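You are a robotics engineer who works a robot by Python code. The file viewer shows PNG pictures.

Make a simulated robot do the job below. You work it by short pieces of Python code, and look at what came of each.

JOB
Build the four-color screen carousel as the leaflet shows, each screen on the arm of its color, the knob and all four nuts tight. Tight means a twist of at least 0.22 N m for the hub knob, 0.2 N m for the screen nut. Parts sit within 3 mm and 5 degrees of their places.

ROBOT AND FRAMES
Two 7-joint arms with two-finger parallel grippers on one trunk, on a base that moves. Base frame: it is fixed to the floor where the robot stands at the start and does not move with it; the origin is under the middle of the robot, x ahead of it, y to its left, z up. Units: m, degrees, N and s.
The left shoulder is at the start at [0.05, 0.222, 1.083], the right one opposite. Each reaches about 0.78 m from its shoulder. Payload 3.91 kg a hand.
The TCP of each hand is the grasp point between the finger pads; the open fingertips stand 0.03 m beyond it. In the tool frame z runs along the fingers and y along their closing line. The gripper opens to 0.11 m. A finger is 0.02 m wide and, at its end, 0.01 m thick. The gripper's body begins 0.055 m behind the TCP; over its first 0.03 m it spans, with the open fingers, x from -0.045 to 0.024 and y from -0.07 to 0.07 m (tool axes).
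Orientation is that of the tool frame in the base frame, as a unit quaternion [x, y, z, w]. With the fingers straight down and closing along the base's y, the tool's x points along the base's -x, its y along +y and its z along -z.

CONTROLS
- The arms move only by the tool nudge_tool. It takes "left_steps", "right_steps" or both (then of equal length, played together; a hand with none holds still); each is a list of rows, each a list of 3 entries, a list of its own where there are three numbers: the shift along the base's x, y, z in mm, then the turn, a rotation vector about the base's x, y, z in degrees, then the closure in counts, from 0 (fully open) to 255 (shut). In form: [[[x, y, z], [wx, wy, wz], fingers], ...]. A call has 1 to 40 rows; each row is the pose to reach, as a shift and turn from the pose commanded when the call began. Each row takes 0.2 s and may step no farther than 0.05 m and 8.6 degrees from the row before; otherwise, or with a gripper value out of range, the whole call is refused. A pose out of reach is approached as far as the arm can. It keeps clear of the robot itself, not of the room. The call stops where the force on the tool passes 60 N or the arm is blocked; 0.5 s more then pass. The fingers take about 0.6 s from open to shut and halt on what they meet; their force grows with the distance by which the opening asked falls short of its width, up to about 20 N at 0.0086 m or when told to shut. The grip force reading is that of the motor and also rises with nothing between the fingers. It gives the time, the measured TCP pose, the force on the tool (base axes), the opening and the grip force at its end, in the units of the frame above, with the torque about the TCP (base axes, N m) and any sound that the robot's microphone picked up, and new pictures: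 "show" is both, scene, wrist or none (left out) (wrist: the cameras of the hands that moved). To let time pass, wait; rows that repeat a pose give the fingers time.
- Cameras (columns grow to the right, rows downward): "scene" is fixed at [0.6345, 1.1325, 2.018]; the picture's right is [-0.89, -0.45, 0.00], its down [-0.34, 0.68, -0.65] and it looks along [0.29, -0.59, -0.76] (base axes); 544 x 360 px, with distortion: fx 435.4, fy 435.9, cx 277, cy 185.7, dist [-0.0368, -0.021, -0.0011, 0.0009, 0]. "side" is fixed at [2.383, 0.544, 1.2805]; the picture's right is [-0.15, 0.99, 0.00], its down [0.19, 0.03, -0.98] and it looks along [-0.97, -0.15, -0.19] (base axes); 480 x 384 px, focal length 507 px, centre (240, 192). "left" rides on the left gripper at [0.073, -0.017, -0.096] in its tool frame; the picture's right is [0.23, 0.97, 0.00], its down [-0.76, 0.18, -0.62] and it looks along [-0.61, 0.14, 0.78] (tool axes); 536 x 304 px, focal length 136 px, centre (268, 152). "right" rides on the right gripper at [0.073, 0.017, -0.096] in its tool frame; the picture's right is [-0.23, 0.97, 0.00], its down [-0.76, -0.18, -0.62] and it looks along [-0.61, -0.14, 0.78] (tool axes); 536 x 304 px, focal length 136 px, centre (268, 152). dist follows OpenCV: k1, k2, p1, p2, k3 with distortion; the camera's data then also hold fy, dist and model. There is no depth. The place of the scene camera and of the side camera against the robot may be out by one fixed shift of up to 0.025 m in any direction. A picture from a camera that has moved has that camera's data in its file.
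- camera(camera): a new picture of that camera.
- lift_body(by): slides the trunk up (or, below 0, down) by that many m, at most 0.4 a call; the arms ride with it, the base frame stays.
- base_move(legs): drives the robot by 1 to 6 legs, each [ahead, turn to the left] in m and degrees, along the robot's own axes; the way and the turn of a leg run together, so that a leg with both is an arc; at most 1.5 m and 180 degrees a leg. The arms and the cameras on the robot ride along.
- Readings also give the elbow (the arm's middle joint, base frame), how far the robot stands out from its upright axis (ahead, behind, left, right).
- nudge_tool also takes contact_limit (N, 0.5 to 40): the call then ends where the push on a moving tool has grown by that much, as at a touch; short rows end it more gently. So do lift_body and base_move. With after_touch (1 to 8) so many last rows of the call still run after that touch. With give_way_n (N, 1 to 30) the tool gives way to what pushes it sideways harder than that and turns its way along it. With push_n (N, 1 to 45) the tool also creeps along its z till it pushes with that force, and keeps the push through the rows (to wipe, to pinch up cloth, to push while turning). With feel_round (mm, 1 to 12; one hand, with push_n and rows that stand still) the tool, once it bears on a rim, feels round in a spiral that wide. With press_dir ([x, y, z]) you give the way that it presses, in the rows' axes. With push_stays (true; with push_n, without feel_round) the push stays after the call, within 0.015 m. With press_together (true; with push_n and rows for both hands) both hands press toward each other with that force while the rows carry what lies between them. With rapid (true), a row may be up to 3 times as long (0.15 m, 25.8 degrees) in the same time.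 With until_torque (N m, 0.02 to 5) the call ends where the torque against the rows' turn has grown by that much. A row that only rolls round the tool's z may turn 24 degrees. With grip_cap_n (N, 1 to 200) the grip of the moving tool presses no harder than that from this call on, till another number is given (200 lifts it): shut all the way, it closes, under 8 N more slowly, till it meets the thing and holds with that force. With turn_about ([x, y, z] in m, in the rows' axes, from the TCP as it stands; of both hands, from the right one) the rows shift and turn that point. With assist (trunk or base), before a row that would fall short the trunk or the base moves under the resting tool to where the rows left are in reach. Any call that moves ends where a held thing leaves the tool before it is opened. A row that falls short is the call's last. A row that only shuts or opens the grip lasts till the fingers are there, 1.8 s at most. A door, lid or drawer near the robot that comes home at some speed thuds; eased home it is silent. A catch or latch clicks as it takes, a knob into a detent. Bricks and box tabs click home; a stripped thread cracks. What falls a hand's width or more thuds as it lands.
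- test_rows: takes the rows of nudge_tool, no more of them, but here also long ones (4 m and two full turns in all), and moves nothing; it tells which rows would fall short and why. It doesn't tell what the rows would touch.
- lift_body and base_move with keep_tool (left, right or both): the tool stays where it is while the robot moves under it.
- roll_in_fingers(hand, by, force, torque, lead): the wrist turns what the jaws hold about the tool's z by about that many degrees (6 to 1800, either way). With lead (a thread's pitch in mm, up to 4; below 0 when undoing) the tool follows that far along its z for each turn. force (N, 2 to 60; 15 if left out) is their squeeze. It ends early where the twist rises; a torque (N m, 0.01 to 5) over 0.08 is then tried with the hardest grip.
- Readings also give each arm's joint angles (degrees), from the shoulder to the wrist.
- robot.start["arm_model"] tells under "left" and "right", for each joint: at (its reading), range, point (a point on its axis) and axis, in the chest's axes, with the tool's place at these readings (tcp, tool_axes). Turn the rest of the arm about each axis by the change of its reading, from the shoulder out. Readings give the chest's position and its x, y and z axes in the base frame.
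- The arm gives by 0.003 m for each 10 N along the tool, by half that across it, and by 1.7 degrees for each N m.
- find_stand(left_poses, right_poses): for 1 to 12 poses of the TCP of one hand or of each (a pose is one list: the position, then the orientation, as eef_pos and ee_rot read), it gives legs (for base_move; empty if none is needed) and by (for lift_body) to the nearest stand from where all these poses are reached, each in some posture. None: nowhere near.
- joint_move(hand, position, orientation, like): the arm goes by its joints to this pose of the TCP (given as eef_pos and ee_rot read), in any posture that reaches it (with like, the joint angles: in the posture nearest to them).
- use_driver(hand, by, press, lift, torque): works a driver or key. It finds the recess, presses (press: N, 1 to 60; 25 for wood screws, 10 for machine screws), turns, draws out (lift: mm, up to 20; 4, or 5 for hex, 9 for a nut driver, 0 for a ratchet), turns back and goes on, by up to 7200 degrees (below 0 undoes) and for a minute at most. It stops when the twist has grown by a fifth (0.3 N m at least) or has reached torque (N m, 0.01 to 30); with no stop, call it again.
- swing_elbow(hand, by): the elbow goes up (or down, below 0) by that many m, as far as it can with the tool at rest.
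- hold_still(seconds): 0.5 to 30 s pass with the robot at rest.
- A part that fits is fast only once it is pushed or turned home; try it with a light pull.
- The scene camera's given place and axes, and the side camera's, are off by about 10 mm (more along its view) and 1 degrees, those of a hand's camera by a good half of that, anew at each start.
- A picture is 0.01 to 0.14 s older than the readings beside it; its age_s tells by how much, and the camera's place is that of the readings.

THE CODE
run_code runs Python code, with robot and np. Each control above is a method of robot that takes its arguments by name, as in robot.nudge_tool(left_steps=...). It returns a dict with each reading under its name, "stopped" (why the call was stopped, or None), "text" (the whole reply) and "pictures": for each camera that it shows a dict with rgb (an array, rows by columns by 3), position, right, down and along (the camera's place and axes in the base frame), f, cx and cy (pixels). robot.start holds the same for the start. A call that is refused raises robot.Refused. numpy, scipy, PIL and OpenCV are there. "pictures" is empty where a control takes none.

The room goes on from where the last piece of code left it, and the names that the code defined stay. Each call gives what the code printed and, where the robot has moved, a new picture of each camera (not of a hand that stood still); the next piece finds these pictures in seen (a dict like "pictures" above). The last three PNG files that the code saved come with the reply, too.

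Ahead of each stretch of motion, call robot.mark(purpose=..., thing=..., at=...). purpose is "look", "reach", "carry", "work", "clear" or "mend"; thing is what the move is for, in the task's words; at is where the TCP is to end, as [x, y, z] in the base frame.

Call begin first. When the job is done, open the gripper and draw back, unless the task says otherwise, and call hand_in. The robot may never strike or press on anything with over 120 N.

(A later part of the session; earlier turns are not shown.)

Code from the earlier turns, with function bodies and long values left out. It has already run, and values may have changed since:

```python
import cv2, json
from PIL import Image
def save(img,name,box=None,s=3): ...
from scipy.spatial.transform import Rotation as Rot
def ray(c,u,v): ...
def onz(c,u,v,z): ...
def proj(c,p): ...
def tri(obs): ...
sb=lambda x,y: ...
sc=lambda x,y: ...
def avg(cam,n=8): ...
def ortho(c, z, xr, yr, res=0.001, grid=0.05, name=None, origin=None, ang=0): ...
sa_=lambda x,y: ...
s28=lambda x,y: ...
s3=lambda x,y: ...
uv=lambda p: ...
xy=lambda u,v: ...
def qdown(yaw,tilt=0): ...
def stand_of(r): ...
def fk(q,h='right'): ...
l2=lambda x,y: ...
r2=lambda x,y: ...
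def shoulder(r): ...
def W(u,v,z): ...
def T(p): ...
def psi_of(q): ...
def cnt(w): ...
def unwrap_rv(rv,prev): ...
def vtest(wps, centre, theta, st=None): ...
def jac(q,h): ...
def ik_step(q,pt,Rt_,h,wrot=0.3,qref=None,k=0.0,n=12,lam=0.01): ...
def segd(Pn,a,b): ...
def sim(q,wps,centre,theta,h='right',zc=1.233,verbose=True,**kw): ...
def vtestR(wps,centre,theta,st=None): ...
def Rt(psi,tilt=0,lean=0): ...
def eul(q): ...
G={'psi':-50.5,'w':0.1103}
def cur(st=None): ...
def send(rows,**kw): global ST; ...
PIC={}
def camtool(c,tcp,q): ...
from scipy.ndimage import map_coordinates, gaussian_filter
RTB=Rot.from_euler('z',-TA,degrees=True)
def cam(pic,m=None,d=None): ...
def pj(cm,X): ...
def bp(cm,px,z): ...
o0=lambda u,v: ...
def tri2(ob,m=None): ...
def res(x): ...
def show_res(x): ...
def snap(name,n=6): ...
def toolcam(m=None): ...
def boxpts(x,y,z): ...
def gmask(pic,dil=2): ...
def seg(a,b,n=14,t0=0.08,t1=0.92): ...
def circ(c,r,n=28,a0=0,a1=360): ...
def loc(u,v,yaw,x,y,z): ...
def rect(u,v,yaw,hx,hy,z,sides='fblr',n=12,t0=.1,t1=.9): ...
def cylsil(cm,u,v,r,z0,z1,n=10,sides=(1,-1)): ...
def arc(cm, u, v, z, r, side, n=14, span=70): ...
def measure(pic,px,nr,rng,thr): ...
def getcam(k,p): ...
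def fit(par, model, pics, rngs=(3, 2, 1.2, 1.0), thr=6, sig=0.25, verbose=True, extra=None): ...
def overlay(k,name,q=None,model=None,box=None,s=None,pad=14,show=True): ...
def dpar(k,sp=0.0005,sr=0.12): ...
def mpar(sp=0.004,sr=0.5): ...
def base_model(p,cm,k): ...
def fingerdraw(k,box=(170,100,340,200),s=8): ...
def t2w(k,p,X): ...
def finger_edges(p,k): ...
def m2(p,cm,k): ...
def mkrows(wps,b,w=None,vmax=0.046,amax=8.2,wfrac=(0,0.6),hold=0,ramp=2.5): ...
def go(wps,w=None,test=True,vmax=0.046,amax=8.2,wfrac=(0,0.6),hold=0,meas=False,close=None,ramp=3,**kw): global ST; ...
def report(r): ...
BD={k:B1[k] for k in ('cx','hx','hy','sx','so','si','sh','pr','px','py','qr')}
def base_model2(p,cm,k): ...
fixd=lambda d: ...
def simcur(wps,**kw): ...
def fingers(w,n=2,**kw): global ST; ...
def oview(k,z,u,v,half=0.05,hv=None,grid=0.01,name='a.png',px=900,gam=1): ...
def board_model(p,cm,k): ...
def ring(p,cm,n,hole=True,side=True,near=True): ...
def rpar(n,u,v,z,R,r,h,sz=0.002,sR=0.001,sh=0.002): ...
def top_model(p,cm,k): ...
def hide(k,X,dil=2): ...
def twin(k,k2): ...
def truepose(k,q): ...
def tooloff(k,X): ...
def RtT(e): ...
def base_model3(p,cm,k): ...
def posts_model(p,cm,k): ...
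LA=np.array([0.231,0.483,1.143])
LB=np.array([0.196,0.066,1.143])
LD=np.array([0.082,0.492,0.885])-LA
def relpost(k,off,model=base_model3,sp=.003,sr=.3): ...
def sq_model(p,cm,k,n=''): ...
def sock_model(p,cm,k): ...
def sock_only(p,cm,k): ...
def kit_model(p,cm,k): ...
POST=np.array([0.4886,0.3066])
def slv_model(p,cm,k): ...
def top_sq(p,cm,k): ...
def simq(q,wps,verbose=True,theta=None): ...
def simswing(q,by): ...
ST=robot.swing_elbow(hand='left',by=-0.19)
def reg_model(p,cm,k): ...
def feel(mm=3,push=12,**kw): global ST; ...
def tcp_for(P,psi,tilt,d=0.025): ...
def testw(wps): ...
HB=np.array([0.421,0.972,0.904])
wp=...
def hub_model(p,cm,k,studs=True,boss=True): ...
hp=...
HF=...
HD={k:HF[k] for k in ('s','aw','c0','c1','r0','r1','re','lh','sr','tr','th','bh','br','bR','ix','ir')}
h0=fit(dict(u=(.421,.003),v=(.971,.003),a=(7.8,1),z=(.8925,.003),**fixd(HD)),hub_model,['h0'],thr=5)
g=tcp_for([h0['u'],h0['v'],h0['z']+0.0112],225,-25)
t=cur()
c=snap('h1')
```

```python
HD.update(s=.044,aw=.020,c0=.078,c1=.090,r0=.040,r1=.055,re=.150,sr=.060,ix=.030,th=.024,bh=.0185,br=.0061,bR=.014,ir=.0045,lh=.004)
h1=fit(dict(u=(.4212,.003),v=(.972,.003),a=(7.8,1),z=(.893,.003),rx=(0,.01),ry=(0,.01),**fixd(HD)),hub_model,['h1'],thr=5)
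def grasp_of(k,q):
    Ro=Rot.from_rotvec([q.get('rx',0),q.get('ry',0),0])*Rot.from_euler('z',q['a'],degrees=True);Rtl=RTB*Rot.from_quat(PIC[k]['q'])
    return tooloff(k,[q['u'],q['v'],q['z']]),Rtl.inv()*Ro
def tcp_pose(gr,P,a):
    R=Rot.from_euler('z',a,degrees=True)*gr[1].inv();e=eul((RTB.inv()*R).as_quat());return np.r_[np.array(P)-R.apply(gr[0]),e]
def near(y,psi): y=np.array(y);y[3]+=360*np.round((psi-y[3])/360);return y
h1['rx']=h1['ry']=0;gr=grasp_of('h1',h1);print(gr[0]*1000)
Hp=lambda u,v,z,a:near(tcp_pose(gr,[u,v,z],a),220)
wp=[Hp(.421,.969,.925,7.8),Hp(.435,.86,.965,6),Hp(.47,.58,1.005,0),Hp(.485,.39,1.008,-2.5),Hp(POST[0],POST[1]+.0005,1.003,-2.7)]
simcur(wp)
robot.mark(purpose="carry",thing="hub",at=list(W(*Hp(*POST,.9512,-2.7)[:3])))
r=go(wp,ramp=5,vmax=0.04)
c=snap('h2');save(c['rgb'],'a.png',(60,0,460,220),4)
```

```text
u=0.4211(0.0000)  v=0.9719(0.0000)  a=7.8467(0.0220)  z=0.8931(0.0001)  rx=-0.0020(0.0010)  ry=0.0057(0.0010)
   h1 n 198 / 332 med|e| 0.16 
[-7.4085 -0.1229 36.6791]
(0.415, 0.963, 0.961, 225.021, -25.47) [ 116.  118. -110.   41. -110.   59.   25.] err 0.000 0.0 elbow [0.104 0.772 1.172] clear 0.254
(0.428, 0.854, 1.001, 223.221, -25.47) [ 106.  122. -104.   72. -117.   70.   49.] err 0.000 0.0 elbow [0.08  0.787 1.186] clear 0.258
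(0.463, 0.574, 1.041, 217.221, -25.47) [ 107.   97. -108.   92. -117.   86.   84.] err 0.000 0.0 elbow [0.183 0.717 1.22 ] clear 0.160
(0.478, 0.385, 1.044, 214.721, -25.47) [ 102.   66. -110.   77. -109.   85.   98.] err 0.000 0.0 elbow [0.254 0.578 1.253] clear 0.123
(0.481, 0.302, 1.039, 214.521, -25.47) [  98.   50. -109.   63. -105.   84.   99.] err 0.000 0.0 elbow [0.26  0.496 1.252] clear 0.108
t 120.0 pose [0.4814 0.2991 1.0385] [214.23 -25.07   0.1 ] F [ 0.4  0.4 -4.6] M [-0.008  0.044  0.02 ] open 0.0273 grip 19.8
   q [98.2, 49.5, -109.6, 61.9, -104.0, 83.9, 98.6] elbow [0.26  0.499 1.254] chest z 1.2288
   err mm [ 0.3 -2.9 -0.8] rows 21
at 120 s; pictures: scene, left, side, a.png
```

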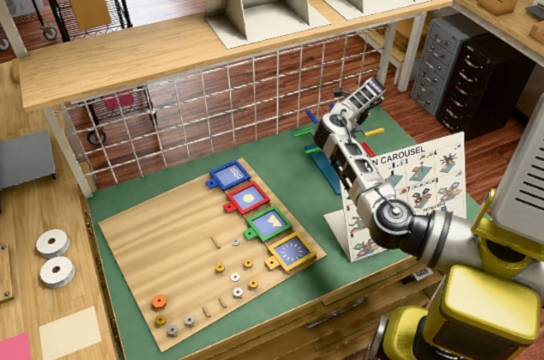

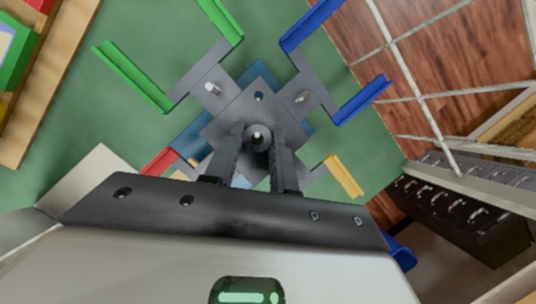

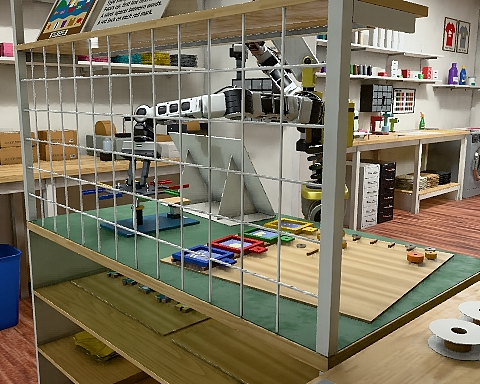

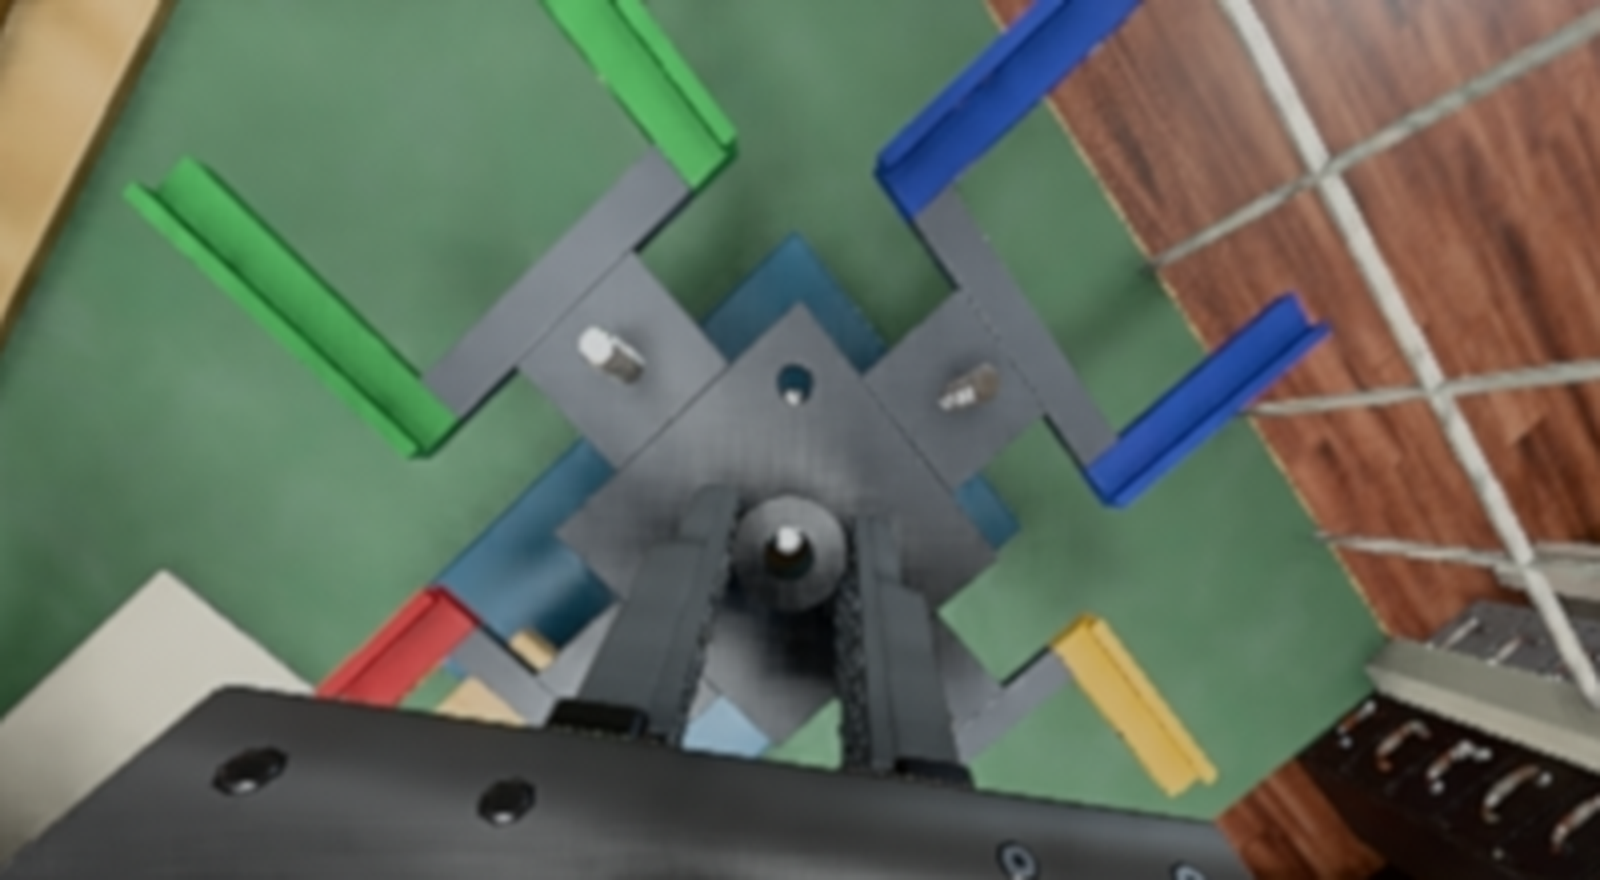

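```python
t=cur();P0=t[:3]+RtT(t[3:]).apply(gr[0])
h2=fit(dict(u=(P0[0],.003),v=(P0[1],.003),a=(-3,1),z=(P0[2],.003),rx=(0,.01),ry=(0,.01),**fixd(HD)),hub_model,['h2'],thr=5)
cm=cam(PIC['h2']);box=(243,85,273,150);s=16
im=cv2.resize(PIC['h2']['rgb'][box[1]:box[3],box[0]:box[2]],None,fx=s,fy=s,interpolation=cv2.INTER_CUBIC);Image.fromarray(im).save('a.png')
def blob(k,px,r=4):
    g=PIC[k]['rgbf'].mean(2);x,y=int(round(px[0])),int(round(px[1]));w_=g[y-r:y+r+1,x-r:x+r+1];w_=np.clip(w_-(w_.max()*.6+w_.min()*.4),0,None);Y,X=np.mgrid[y-r:y+r+1,x-r:x+r+1];return (w_*X).sum()/w_.sum(),(w_*Y).sum()/w_.sum()
pt=blob('h2',(256.7,134.6));pp=blob('h2',(258.3,99));print(pt,pp)
Pt=bp(cm,pt,0.9885);Pp=bp(cm,pp,0.9625);print('post tip',Pt,'pin',Pp,'hub',h2['u'],h2['v'],h2['z'],h2['a'])
print('post-hub mm',(Pt[:2]-[h2['u'],h2['v']])*1000,'pin dir',np.degrees(np.arctan2(*(Pp-Pt)[1::-1]))-45,np.linalg.norm((Pp-Pt)[:2]))
hide('h2',np.array([loc(h2['u'],h2['v'],h2['a'],x,y,h2['z']) for x in(-.045,.045) for y in(-.045,.045)]),1)
for j in range(4):
    for bx in ((.04,.08,.02),(.077,.091,.056)): hide('h2',np.array([loc(h2['u'],h2['v'],h2['a']+90*j,x,y,h2['z']) for x in bx[:2] for y in(-bx[2],bx[2])]),2)
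def plate_model(p,cm,k):
    c=loc(p['u'],p['v'],p['a'],BD['cx'],0,0);return rect(c[0],c[1],p['a'],p['hx'],p['hy'],.8934,'blr',70,.01,.99)
q=fit(dict(u=(Pt[0],.002),v=(Pt[1],.002),a=(-2.7,1),hx=(.124,.001),hy=(.083,.001)),plate_model,['h2']);overlay('h2','b.png',box=(150,40,350,200))
```

```text
u=0.4887(0.0000)  v=0.3039(0.0000)  a=-2.7662(0.0213)  z=1.0024(0.0001)  rx=-0.0060(0.0009)  ry=0.0082(0.0013)
   h2 n 197 / 332 med|e| 0.16 
(np.float64(256.78073109380506), np.float64(133.81817225902043)) (np.float64(257.66862042035234), np.float64(99.13405881622357))
post tip [0.4897 0.304  0.9885] pin [0.5211 0.3331 0.9625] hub 0.4887418879977333 0.3038965675082785 1.0024038717828614 -2.766157862022962
post-hub mm [0.922  0.1261] pin dir -2.223841257274117 0.042794494320789946
u=0.4903(0.0009)  v=0.3043(0.0002)  a=-3.4057(0.0481)  hx=0.1242(0.0009)  hy=0.0829(0.0002)
   h2 n 77 / 210 med|e| 0.20
at 120 s; pictures: a.png, b.png
```

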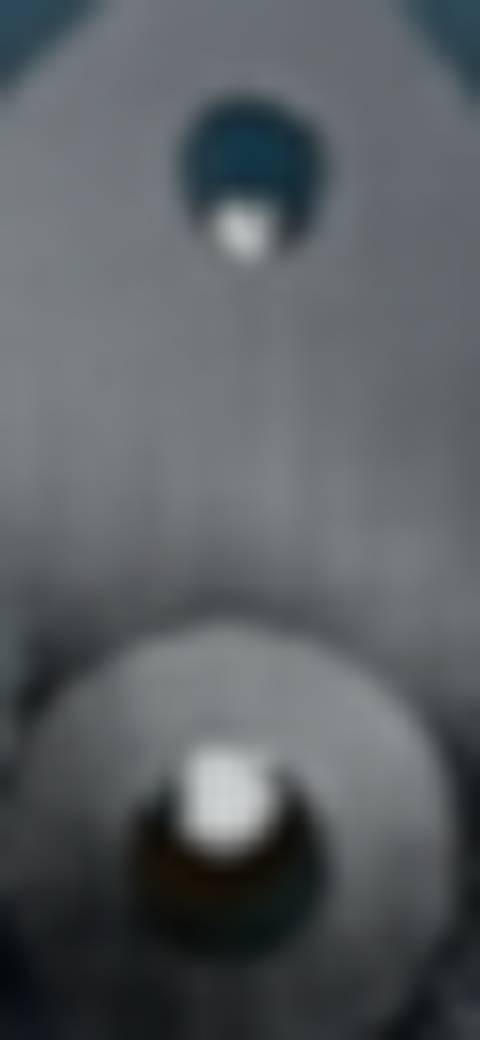

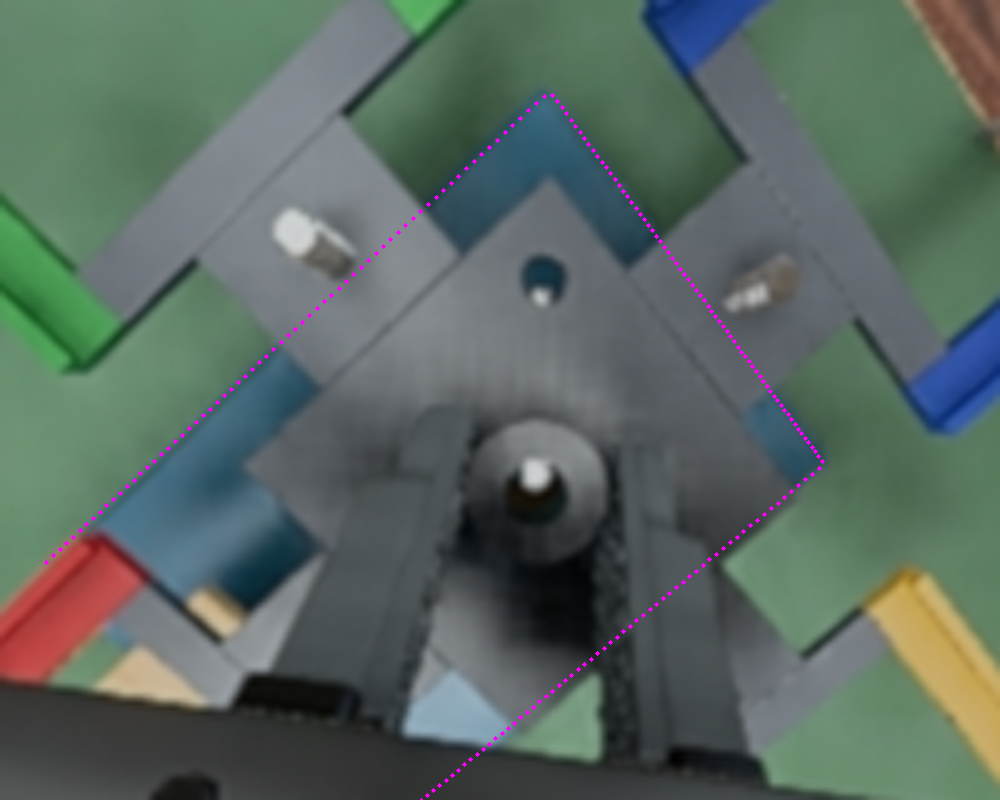

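```python
y=t.copy();y[0]+=0.0009;y[1]+=0.0002
r=go([y-[0,0,.007,0,0,0],y-[0,0,.055,0,0,0]],vmax=0.004,meas=True,contact_limit=8,ramp=1.5)
c=snap('h3');save(c['rgb'],'a.png',(160,40,360,200),6);t2_=cur();print('hub top z',(t2_[:3]+RtT(t2_[3:]).apply(gr[0])))
```

```text
t 123.6 pose [0.481  0.3013 0.9894] [214.41 -25.33   0.36] F [-1.3 -0.5 -2.3] M [-0.01  0.03  0.03] open 0.0273 grip 19.3
   q [92.4, 48.6, -109.9, 60.4, -105.2, 78.4, 100.8] elbow [0.261 0.491 1.23 ] chest z 1.2288
   > stopped in row 15 (left hand): the force on the tool changed by as much as was asked; the commanded pose now lies on the row's line, as far along as the tool got
   err mm [-1.3  2.   5.9] rows 15
hub top z [0.4885 0.3063 0.9531]
at 124 s; pictures: scene, left, side, a.png
```

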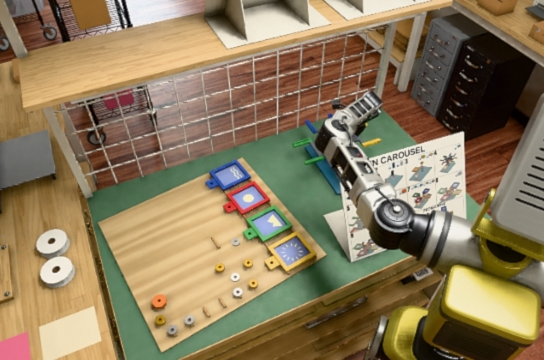

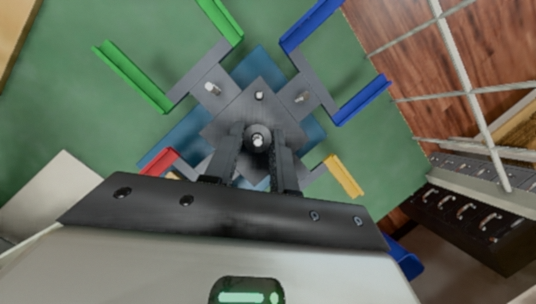

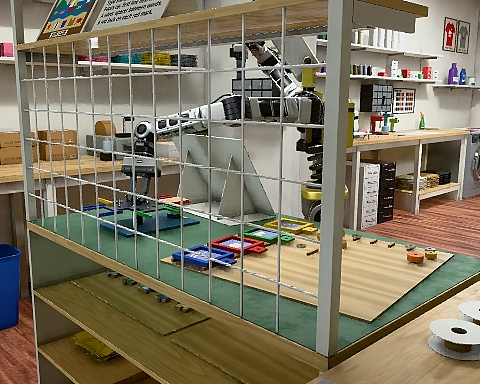

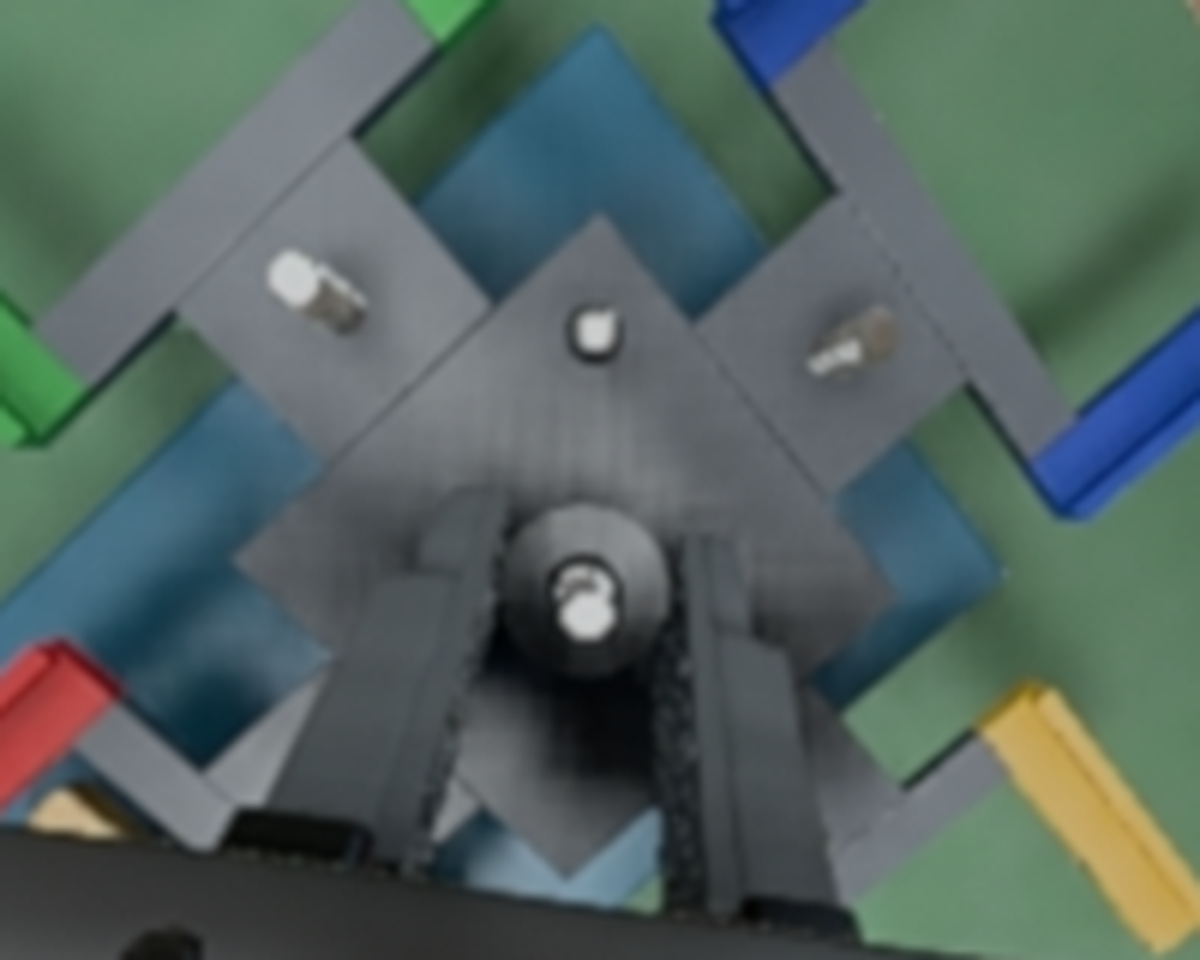

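```python
ims=[]
for n,k,u,v,z in [('H','s1',.2934,.7808,.8903),('H','s0',.2934,.7808,.8903),('A','t1',.1802,.829,.8903),('A','t0',.1802,.828,.8903),('w2','t1',.129,.841,.896),('w3','t0',.107,.989,.896),('w3','w0',.107,.989,.896),('w4','s0',.101,1.038,.896),('w4','h0',.101,1.038,.896)]:
    q=fit(rpar('',u,v,z,.013,.0042,.003,sz=0,sh=0),lambda p,cm,k:ring(p,cm,'',side=False),[k],rngs=(4,3,2,1.2,1),verbose=False)
    print(n,k,{a:round(q[a],4) for a in 'uvRr'})
    im=oview(k,z,q['u'],q['v'],0.02,grid=0,name=None,px=240)[:240,:240].copy();cv2.putText(im,n+' '+k,(2,14),0,.5,(255,0,0),1);ims.append(im)
Image.fromarray(np.vstack([np.hstack(ims[:5]),np.hstack(ims[5:]+[ims[0]*0])])).save('a.png')
# leaflet icons from the nearest hand-camera view
def leafview(k,name):
    cm=cam(PIC[k]);a,b_=np.meshgrid(np.linspace(0,1,1500),np.linspace(0,1,1100));X=LA+(LB-LA)*a[...,None]+LD*b_[...,None]
    m=pj(cm,X.reshape(-1,3)).reshape(1100,1500,2).astype(np.float32);Image.fromarray(cv2.remap(PIC[k]['rgb'],m[...,0],m[...,1],cv2.INTER_CUBIC)).save(name)
leafview('L0','b.png');leafview('L2','c.png')
```

```text
H s1 {'u': np.float64(0.2934), 'v': np.float64(0.7808), 'R': np.float64(0.0131), 'r': np.float64(0.0039)}
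H s0 {'u': np.float64(0.2923), 'v': np.float64(0.7784), 'R': np.float64(0.0133), 'r': np.float64(0.0038)}
A t1 {'u': np.float64(0.1792), 'v': np.float64(0.8279), 'R': np.float64(0.0134), 'r': np.float64(0.0041)}
A t0 {'u': np.float64(0.1793), 'v': np.float64(0.8262), 'R': np.float64(0.0134), 'r': np.float64(0.0042)}
w2 t1 {'u': np.float64(0.1252), 'v': np.float64(0.84), 'R': np.float64(0.0135), 'r': np.float64(0.004)}
w3 t0 {'u': np.float64(0.1047), 'v': np.float64(0.9915), 'R': np.float64(0.0133), 'r': np.float64(0.0038)}
w3 w0 {'u': np.float64(0.1034), 'v': np.float64(0.99), 'R': np.float64(0.0132), 'r': np.float64(0.0036)}
w4 s0 {'u': np.float64(0.0972), 'v': np.float64(1.0395), 'R': np.float64(0.0133), 'r': np.float64(0.0042)}
w4 h0 {'u': np.float64(0.1047), 'v': np.float64(1.0383), 'R': np.float64(0.0131), 'r': np.float64(0.0051)}
at 124 s; pictures: a.png, b.png, c.png
```

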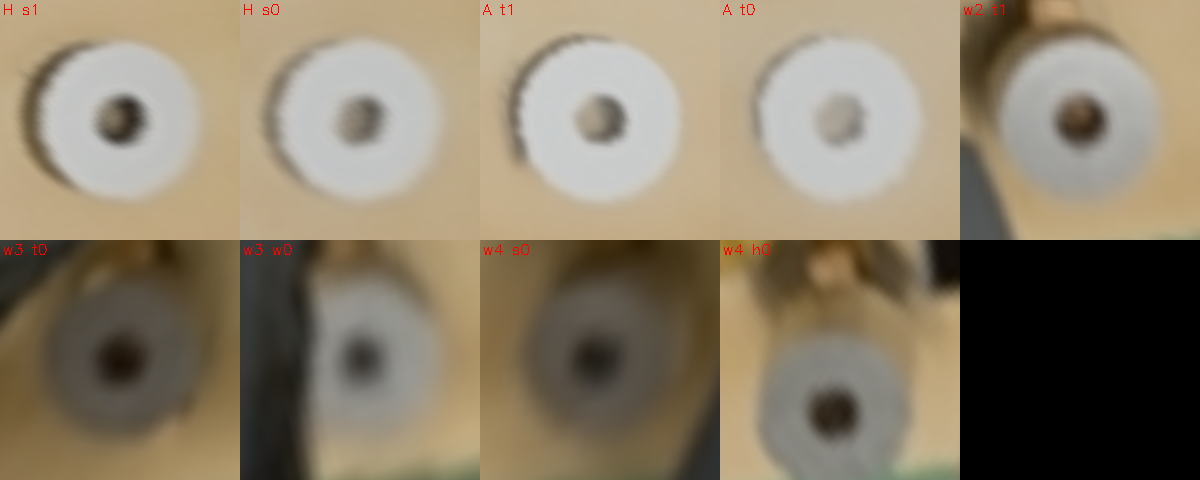

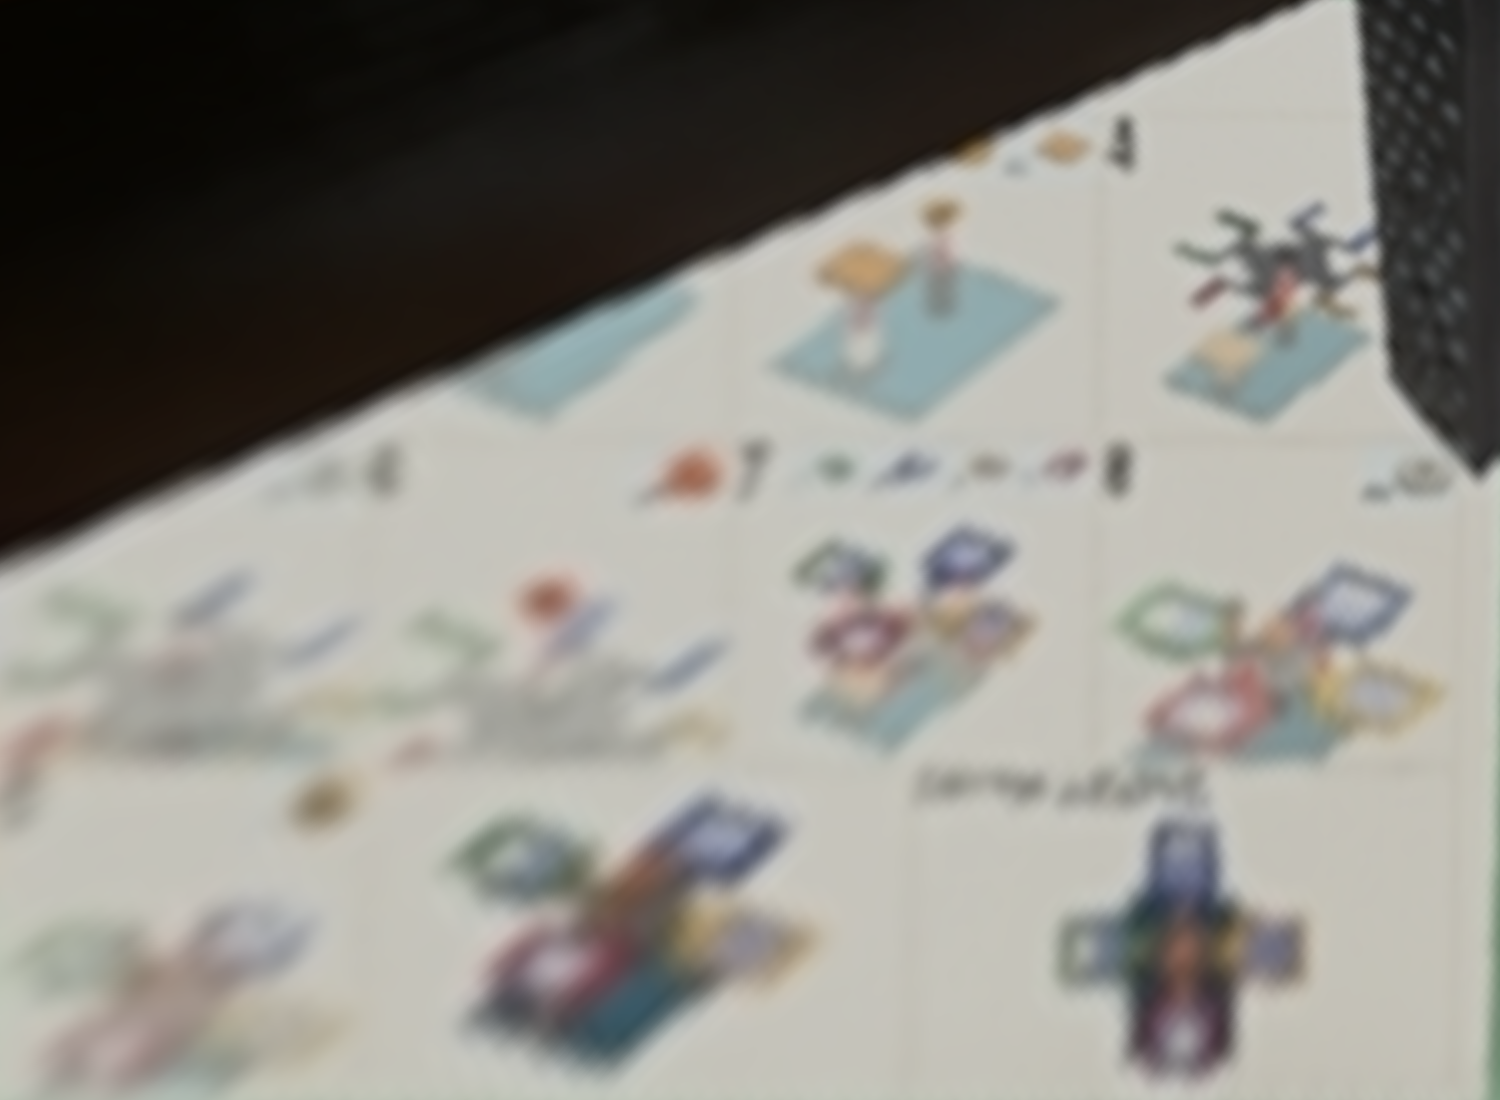

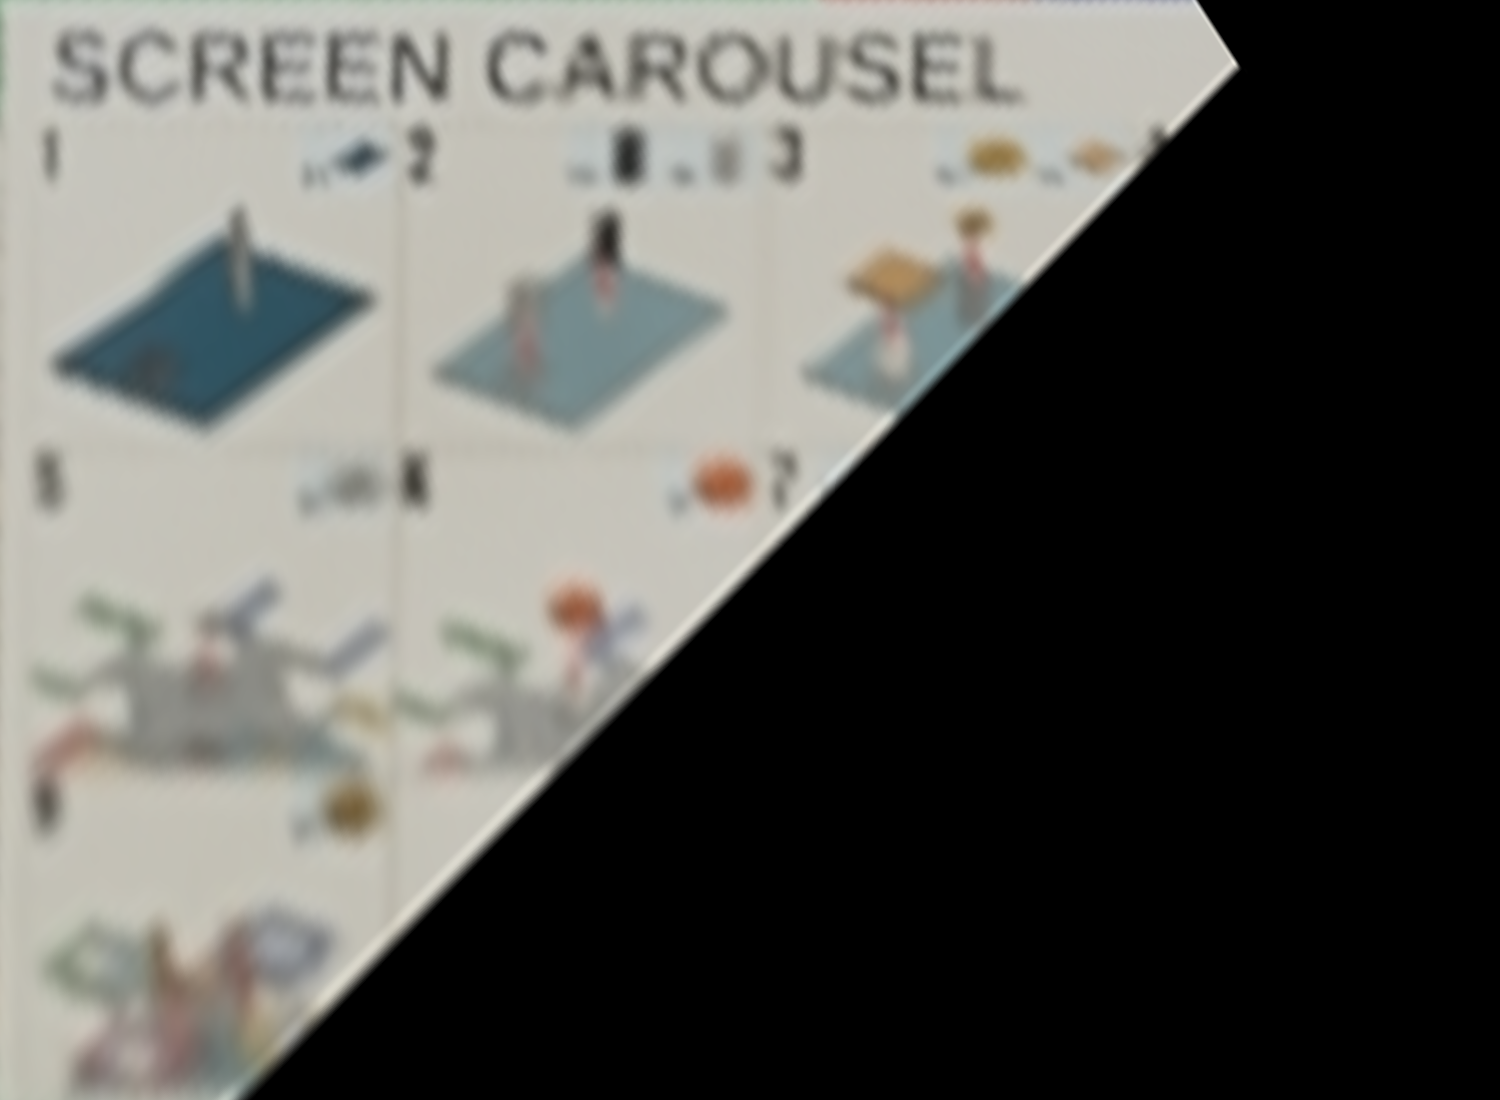

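```python
robot.mark(purpose="clear",thing="hub",at=list(W(t2_[0],t2_[1],1.03)))
fingers(0.042);G['cmd']=cur();t=cur()
c=snap('h4');P0=t[:3]+RtT(t[3:]).apply(gr[0])
h4=fit(dict(u=(P0[0],.003),v=(P0[1],.003),a=(-3,1),z=(P0[2],.003),rx=(0,.01),ry=(0,.01),**fixd(HD)),hub_model,['h4'],thr=5)
wp=[(t[0]-.004,t[1]-.002,1.022,t[3],t[4]),(0.455,0.38,1.04,200,-19),(0.37,0.61,1.0,165,-7),(0.305,0.755,0.962,139,-0.5),(0.2934,0.7808,0.94,135,0)]
simcur(wp+[(0.2934,0.7808,0.917,135)])
robot.mark(purpose="reach",thing="hub washer",at=list(W(0.2934,0.7808,0.94)))
r=go(wp,ramp=4,w=0.04)
c=snap('g0');save(c['rgb'],'a.png',(60,0,536,220),3.3)
wf=fit(rpar('',.2934,.7808,.8903,.0131,.004,.003,sz=.0003,sR=.0002,sh=0),lambda p,cm,k:ring(p,cm,'',side=False),['g0'],rngs=(4,3,2,1.2));overlay('g0','b.png')
```

```text
t 124.2 pose [0.4811 0.3012 0.9895] [214.53 -25.33   0.39] F [0.3 0.5 0.7] M [0.004 0.028 0.   ] open 0.0414 grip 0.0
   q [92.4, 48.5, -109.8, 60.2, -105.2, 78.4, 100.7] elbow [0.261 0.491 1.23 ] chest z 1.2289
   > left_mean force: [-0.32, -0.22, -1.3]
u=0.4885(0.0000)  v=0.3059(0.0000)  a=-2.5830(0.0208)  z=0.9529(0.0001)  rx=-0.0035(0.0010)  ry=0.0043(0.0012)
   h4 n 198 / 332 med|e| 0.17 
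(0.477, 0.299, 1.022, 214.533, -25.328) [  96.   50. -109.   63. -105.   83.  101.] err 0.000 0.0 elbow [0.259 0.494 1.245] clear 0.101
(0.455, 0.38, 1.04, 200.0, -19.0) [ 103.   71. -109.   84. -104.   82.   85.] err 0.000 0.0 elbow [0.247 0.604 1.248] clear 0.110
(0.37, 0.61, 1.0, 165.0, -7.0) [ 104.  116. -105.  102.  -99.   82.   23.] err 0.000 0.0 elbow [0.107 0.776 1.196] clear 0.122
(0.305, 0.755, 0.962, 139.0, -0.5) [  99.  133. -105.   95.  -97.   82.  -27.] err 0.000 0.0 elbow [0.023 0.807 1.193] clear 0.191
(0.293, 0.781, 0.94, 135.0, 0.0) [ 100.  135. -109.   92.  -98.   79.  -35.] err 0.000 0.0 elbow [0.012 0.809 1.189] clear 0.276
(0.293, 0.781, 0.917, 135.0, 0.0) [ 102.  135. -113.   91.  -99.   76.  -36.] err 0.000 0.0 elbow [0.015 0.807 1.181] clear 0.276
t 127.7 pose [0.294  0.78   0.9391] [135.04  -0.01  -0.16] F [ 1.1 -0.1  0.4] M [ 0.008  0.006 -0.01 ] open 0.0396 grip 0.0
   q [100.2, 134.7, -109.3, 92.2, -97.8, 78.2, -35.2] elbow [0.008 0.808 1.19 ] chest z 1.2321
   err mm [ 0.6 -0.8 -0.9] rows 15
u=0.2936(0.0002)  v=0.7779(0.0001)  z=0.8904(0.0003)  R=0.0135(0.0001)  r=0.0036(0.0001)
   g0 n 40 / 40 med|e| 0.22
at 128 s; pictures: scene, left, side, a.png, b.png
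```

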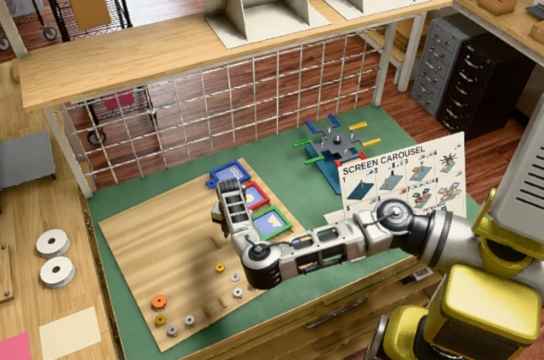

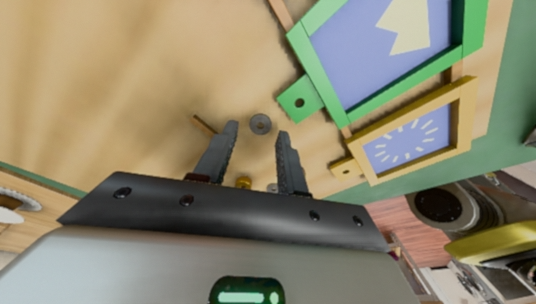

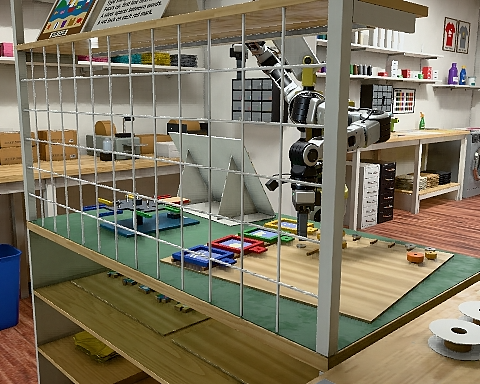

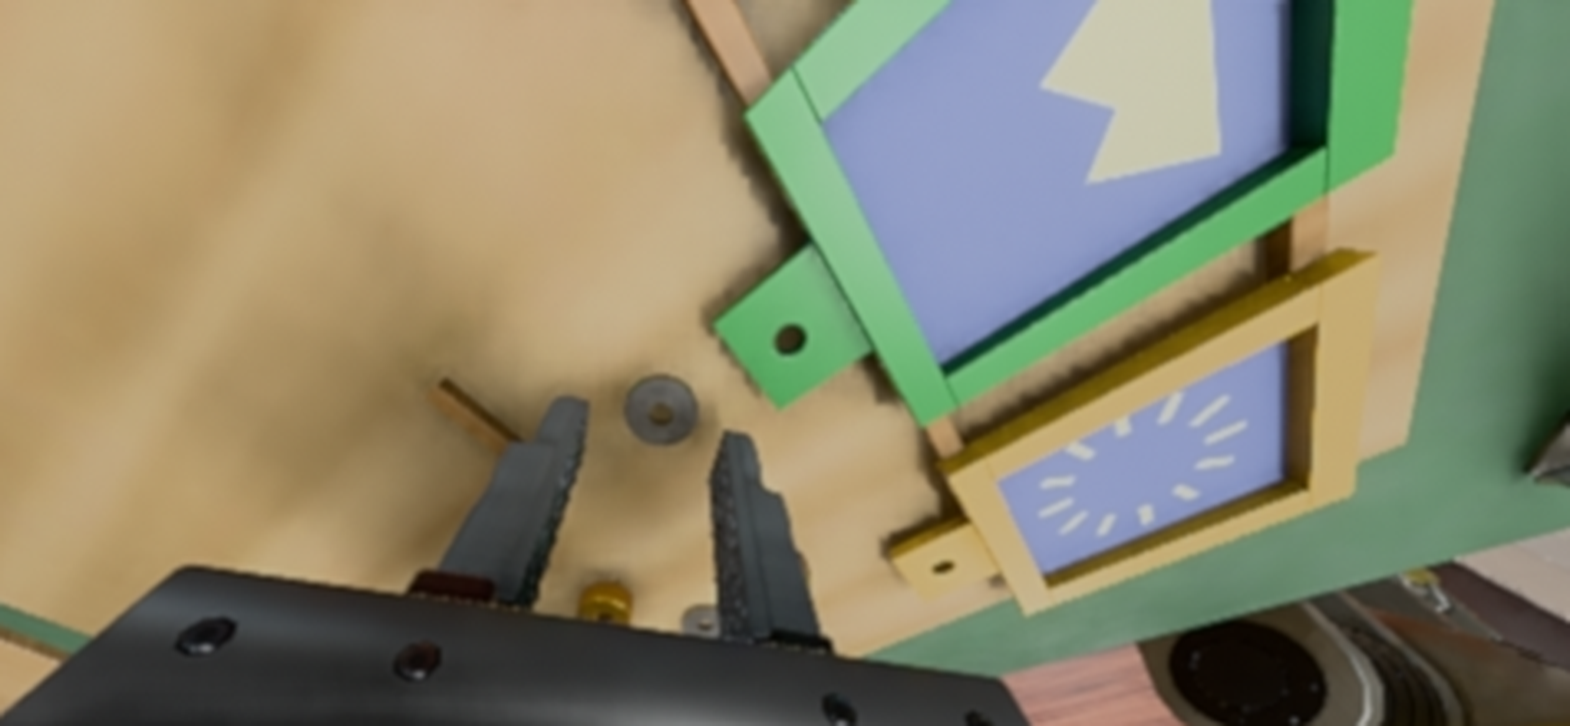

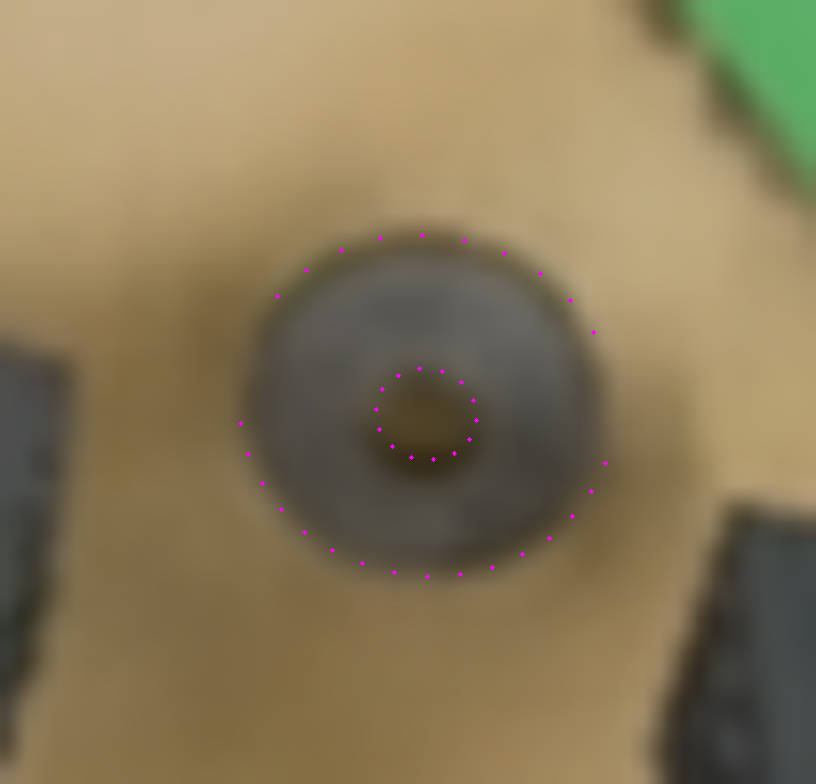

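```python
HUB=dict(u=h4['u'],v=h4['v'],a=h4['a'],z=0.9525)
def wash(p,cm,k,n=''):
    u,v,z=p[n+'u'],p[n+'v'],p[n+'z'];return [arc(cm,u,v,z,p[n+'R'],1,30,100),arc(cm,u,v,z,p[n+'r'],-1,12,100)]
def wfit(k,u,v,z,sz=.0002,R=.0131,r=.0041,sR=.0003,**kw):
    return fit(dict(u=(u,.004),v=(v,.004),z=(z,sz),R=(R,sR),r=(r,.0003)),wash,[k],**{'rngs':(4,3,2,1.2,1),**kw})
wf=wfit('g0',.2936,.778,.8903)
def pick_flat(u,v,psi,zb=0.8873):
    r=go([(u,v,zb+.03+.008,psi),(u,v,zb+.03-.003,psi)],vmax=0.005,meas=True,contact_limit=4,ramp=1.5,w=0.036,wfrac=(0,.4))
    return r
robot.mark(purpose="reach",thing="hub washer",at=list(W(wf['u'],wf['v'],0.9175)))
r=pick_flat(wf['u'],wf['v'],135)
```

```text
u=0.2930(0.0001)  v=0.7784(0.0001)  z=0.8903(0.0002)  R=0.0130(0.0001)  r=0.0041(0.0001)
   g0 n 42 / 42 med|e| 0.08 
t 129.2 pose [0.2918 0.7789 0.9168] [134.88   0.09   0.08] F [ 0.7 -0.3  1.6] M [-0.036 -0.002 -0.01 ] open 0.0357 grip 0.0
   q [101.3, 134.0, -113.9, 91.0, -98.6, 74.7, -34.9] elbow [0.016 0.806 1.186] chest z 1.2322
   err mm [-1.2  0.5  2.5] rows 6
at 129 s; pictures: scene, left, side
```

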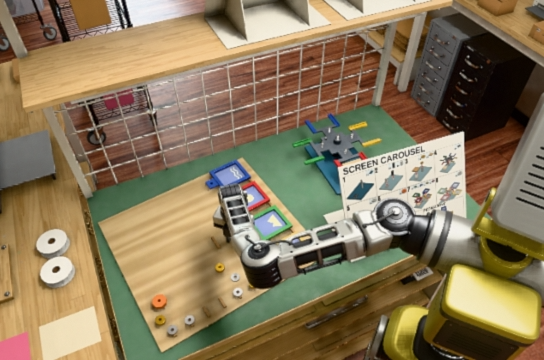

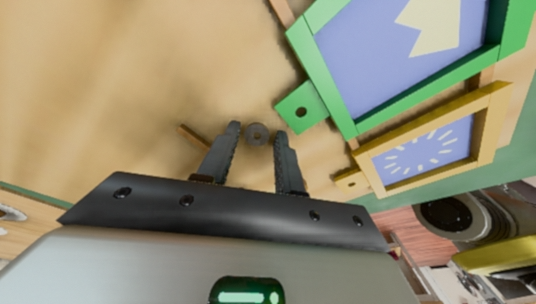

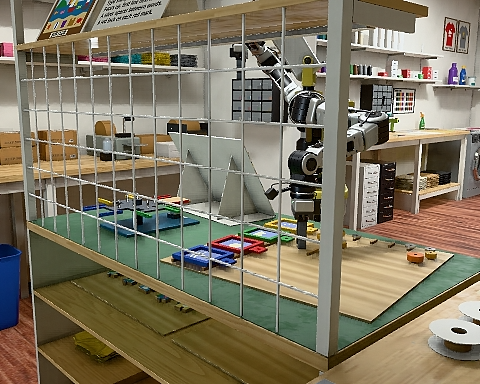

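```python
fingers(0.0);G['cmd']=cur()-[0,0,.0015,0,0,0];t=cur()
c=snap('g1');c['sm']=gaussian_filter(c['rgbf'],(.5,.5,0));c['mask']=gmask(c,0)
wh=wfit('g1',t[0],t[1],t[2]-0.0269);off=tooloff('g1',[wh['u'],wh['v'],wh['z']]);print(off*1000)
assert 0.023<ST['left_opening']<0.027
ps=135;o=RtT([ps,0,0]).apply(off)
wp=[(t[0]+.001,t[1]-.001,0.945,ps),(0.38,0.6,1.015,ps),(0.465,0.39,1.032,ps),(POST[0]-o[0],POST[1]-o[1]+.001,1.0265,ps)]
simcur(wp)
robot.mark(purpose="carry",thing="hub washer",at=list(W(*POST,1.001)))
r=go(wp,ramp=4)
c=snap('g2');save(c['rgb'],'a.png',(190,70,330,170),9)
```

```text
t 129.7 pose [0.2929 0.7802 0.9166] [134.88   0.09   0.08] F [-0.1 -0.4  0. ] M [0.03 0.01 0.  ] open 0.0245 grip 19.9
   q [101.3, 133.9, -113.9, 90.8, -98.5, 74.7, -35.1] elbow [0.016 0.806 1.186] chest z 1.2321
   > left_mean force: [-0.25, 0.13, 0.47]
u=0.2918(0.0002)  v=0.7811(0.0002)  z=0.8897(0.0002)  R=0.0133(0.0002)  r=0.0046(0.0001)
   g1 n 29 / 42 med|e| 0.12 
[-1.331   0.0293 26.8837]
(0.294, 0.779, 0.945, 135.0, 0.0) [  99.  135. -108.   92.  -97.   78.  -35.] err 0.000 0.0 elbow [0.013 0.808 1.195] clear 0.278
(0.38, 0.6, 1.015, 135.0, 0.0) [ 101.  109. -102.   94.  -94.   89.   -8.] err 0.000 0.0 elbow [0.138 0.756 1.213] clear 0.190
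(0.465, 0.39, 1.032, 135.0, 0.0) [  98.   67. -105.   64.  -84.   85.    1.] err 0.000 0.0 elbow [0.252 0.584 1.246] clear 0.133
(0.49, 0.307, 1.026, 135.0, 0.0) [  93.   47. -104.   37.  -79.   85.   -5.] err 0.000 0.0 elbow [0.258 0.477 1.239] clear 0.095
t 133.1 pose [0.487  0.305  1.0271] [134.88  -0.01  -0.16] F [-1.  -0.2 -0.7] M [0.02 0.04 0.01] open 0.0245 grip 20.5
   q [91.8, 46.6, -99.8, 37.5, -82.6, 85.8, -4.2] elbow [0.257 0.479 1.235] chest z 1.2323
   err mm [-2.6 -1.7  0.6] rows 15
at 133 s; pictures: scene, left, side, a.png
```

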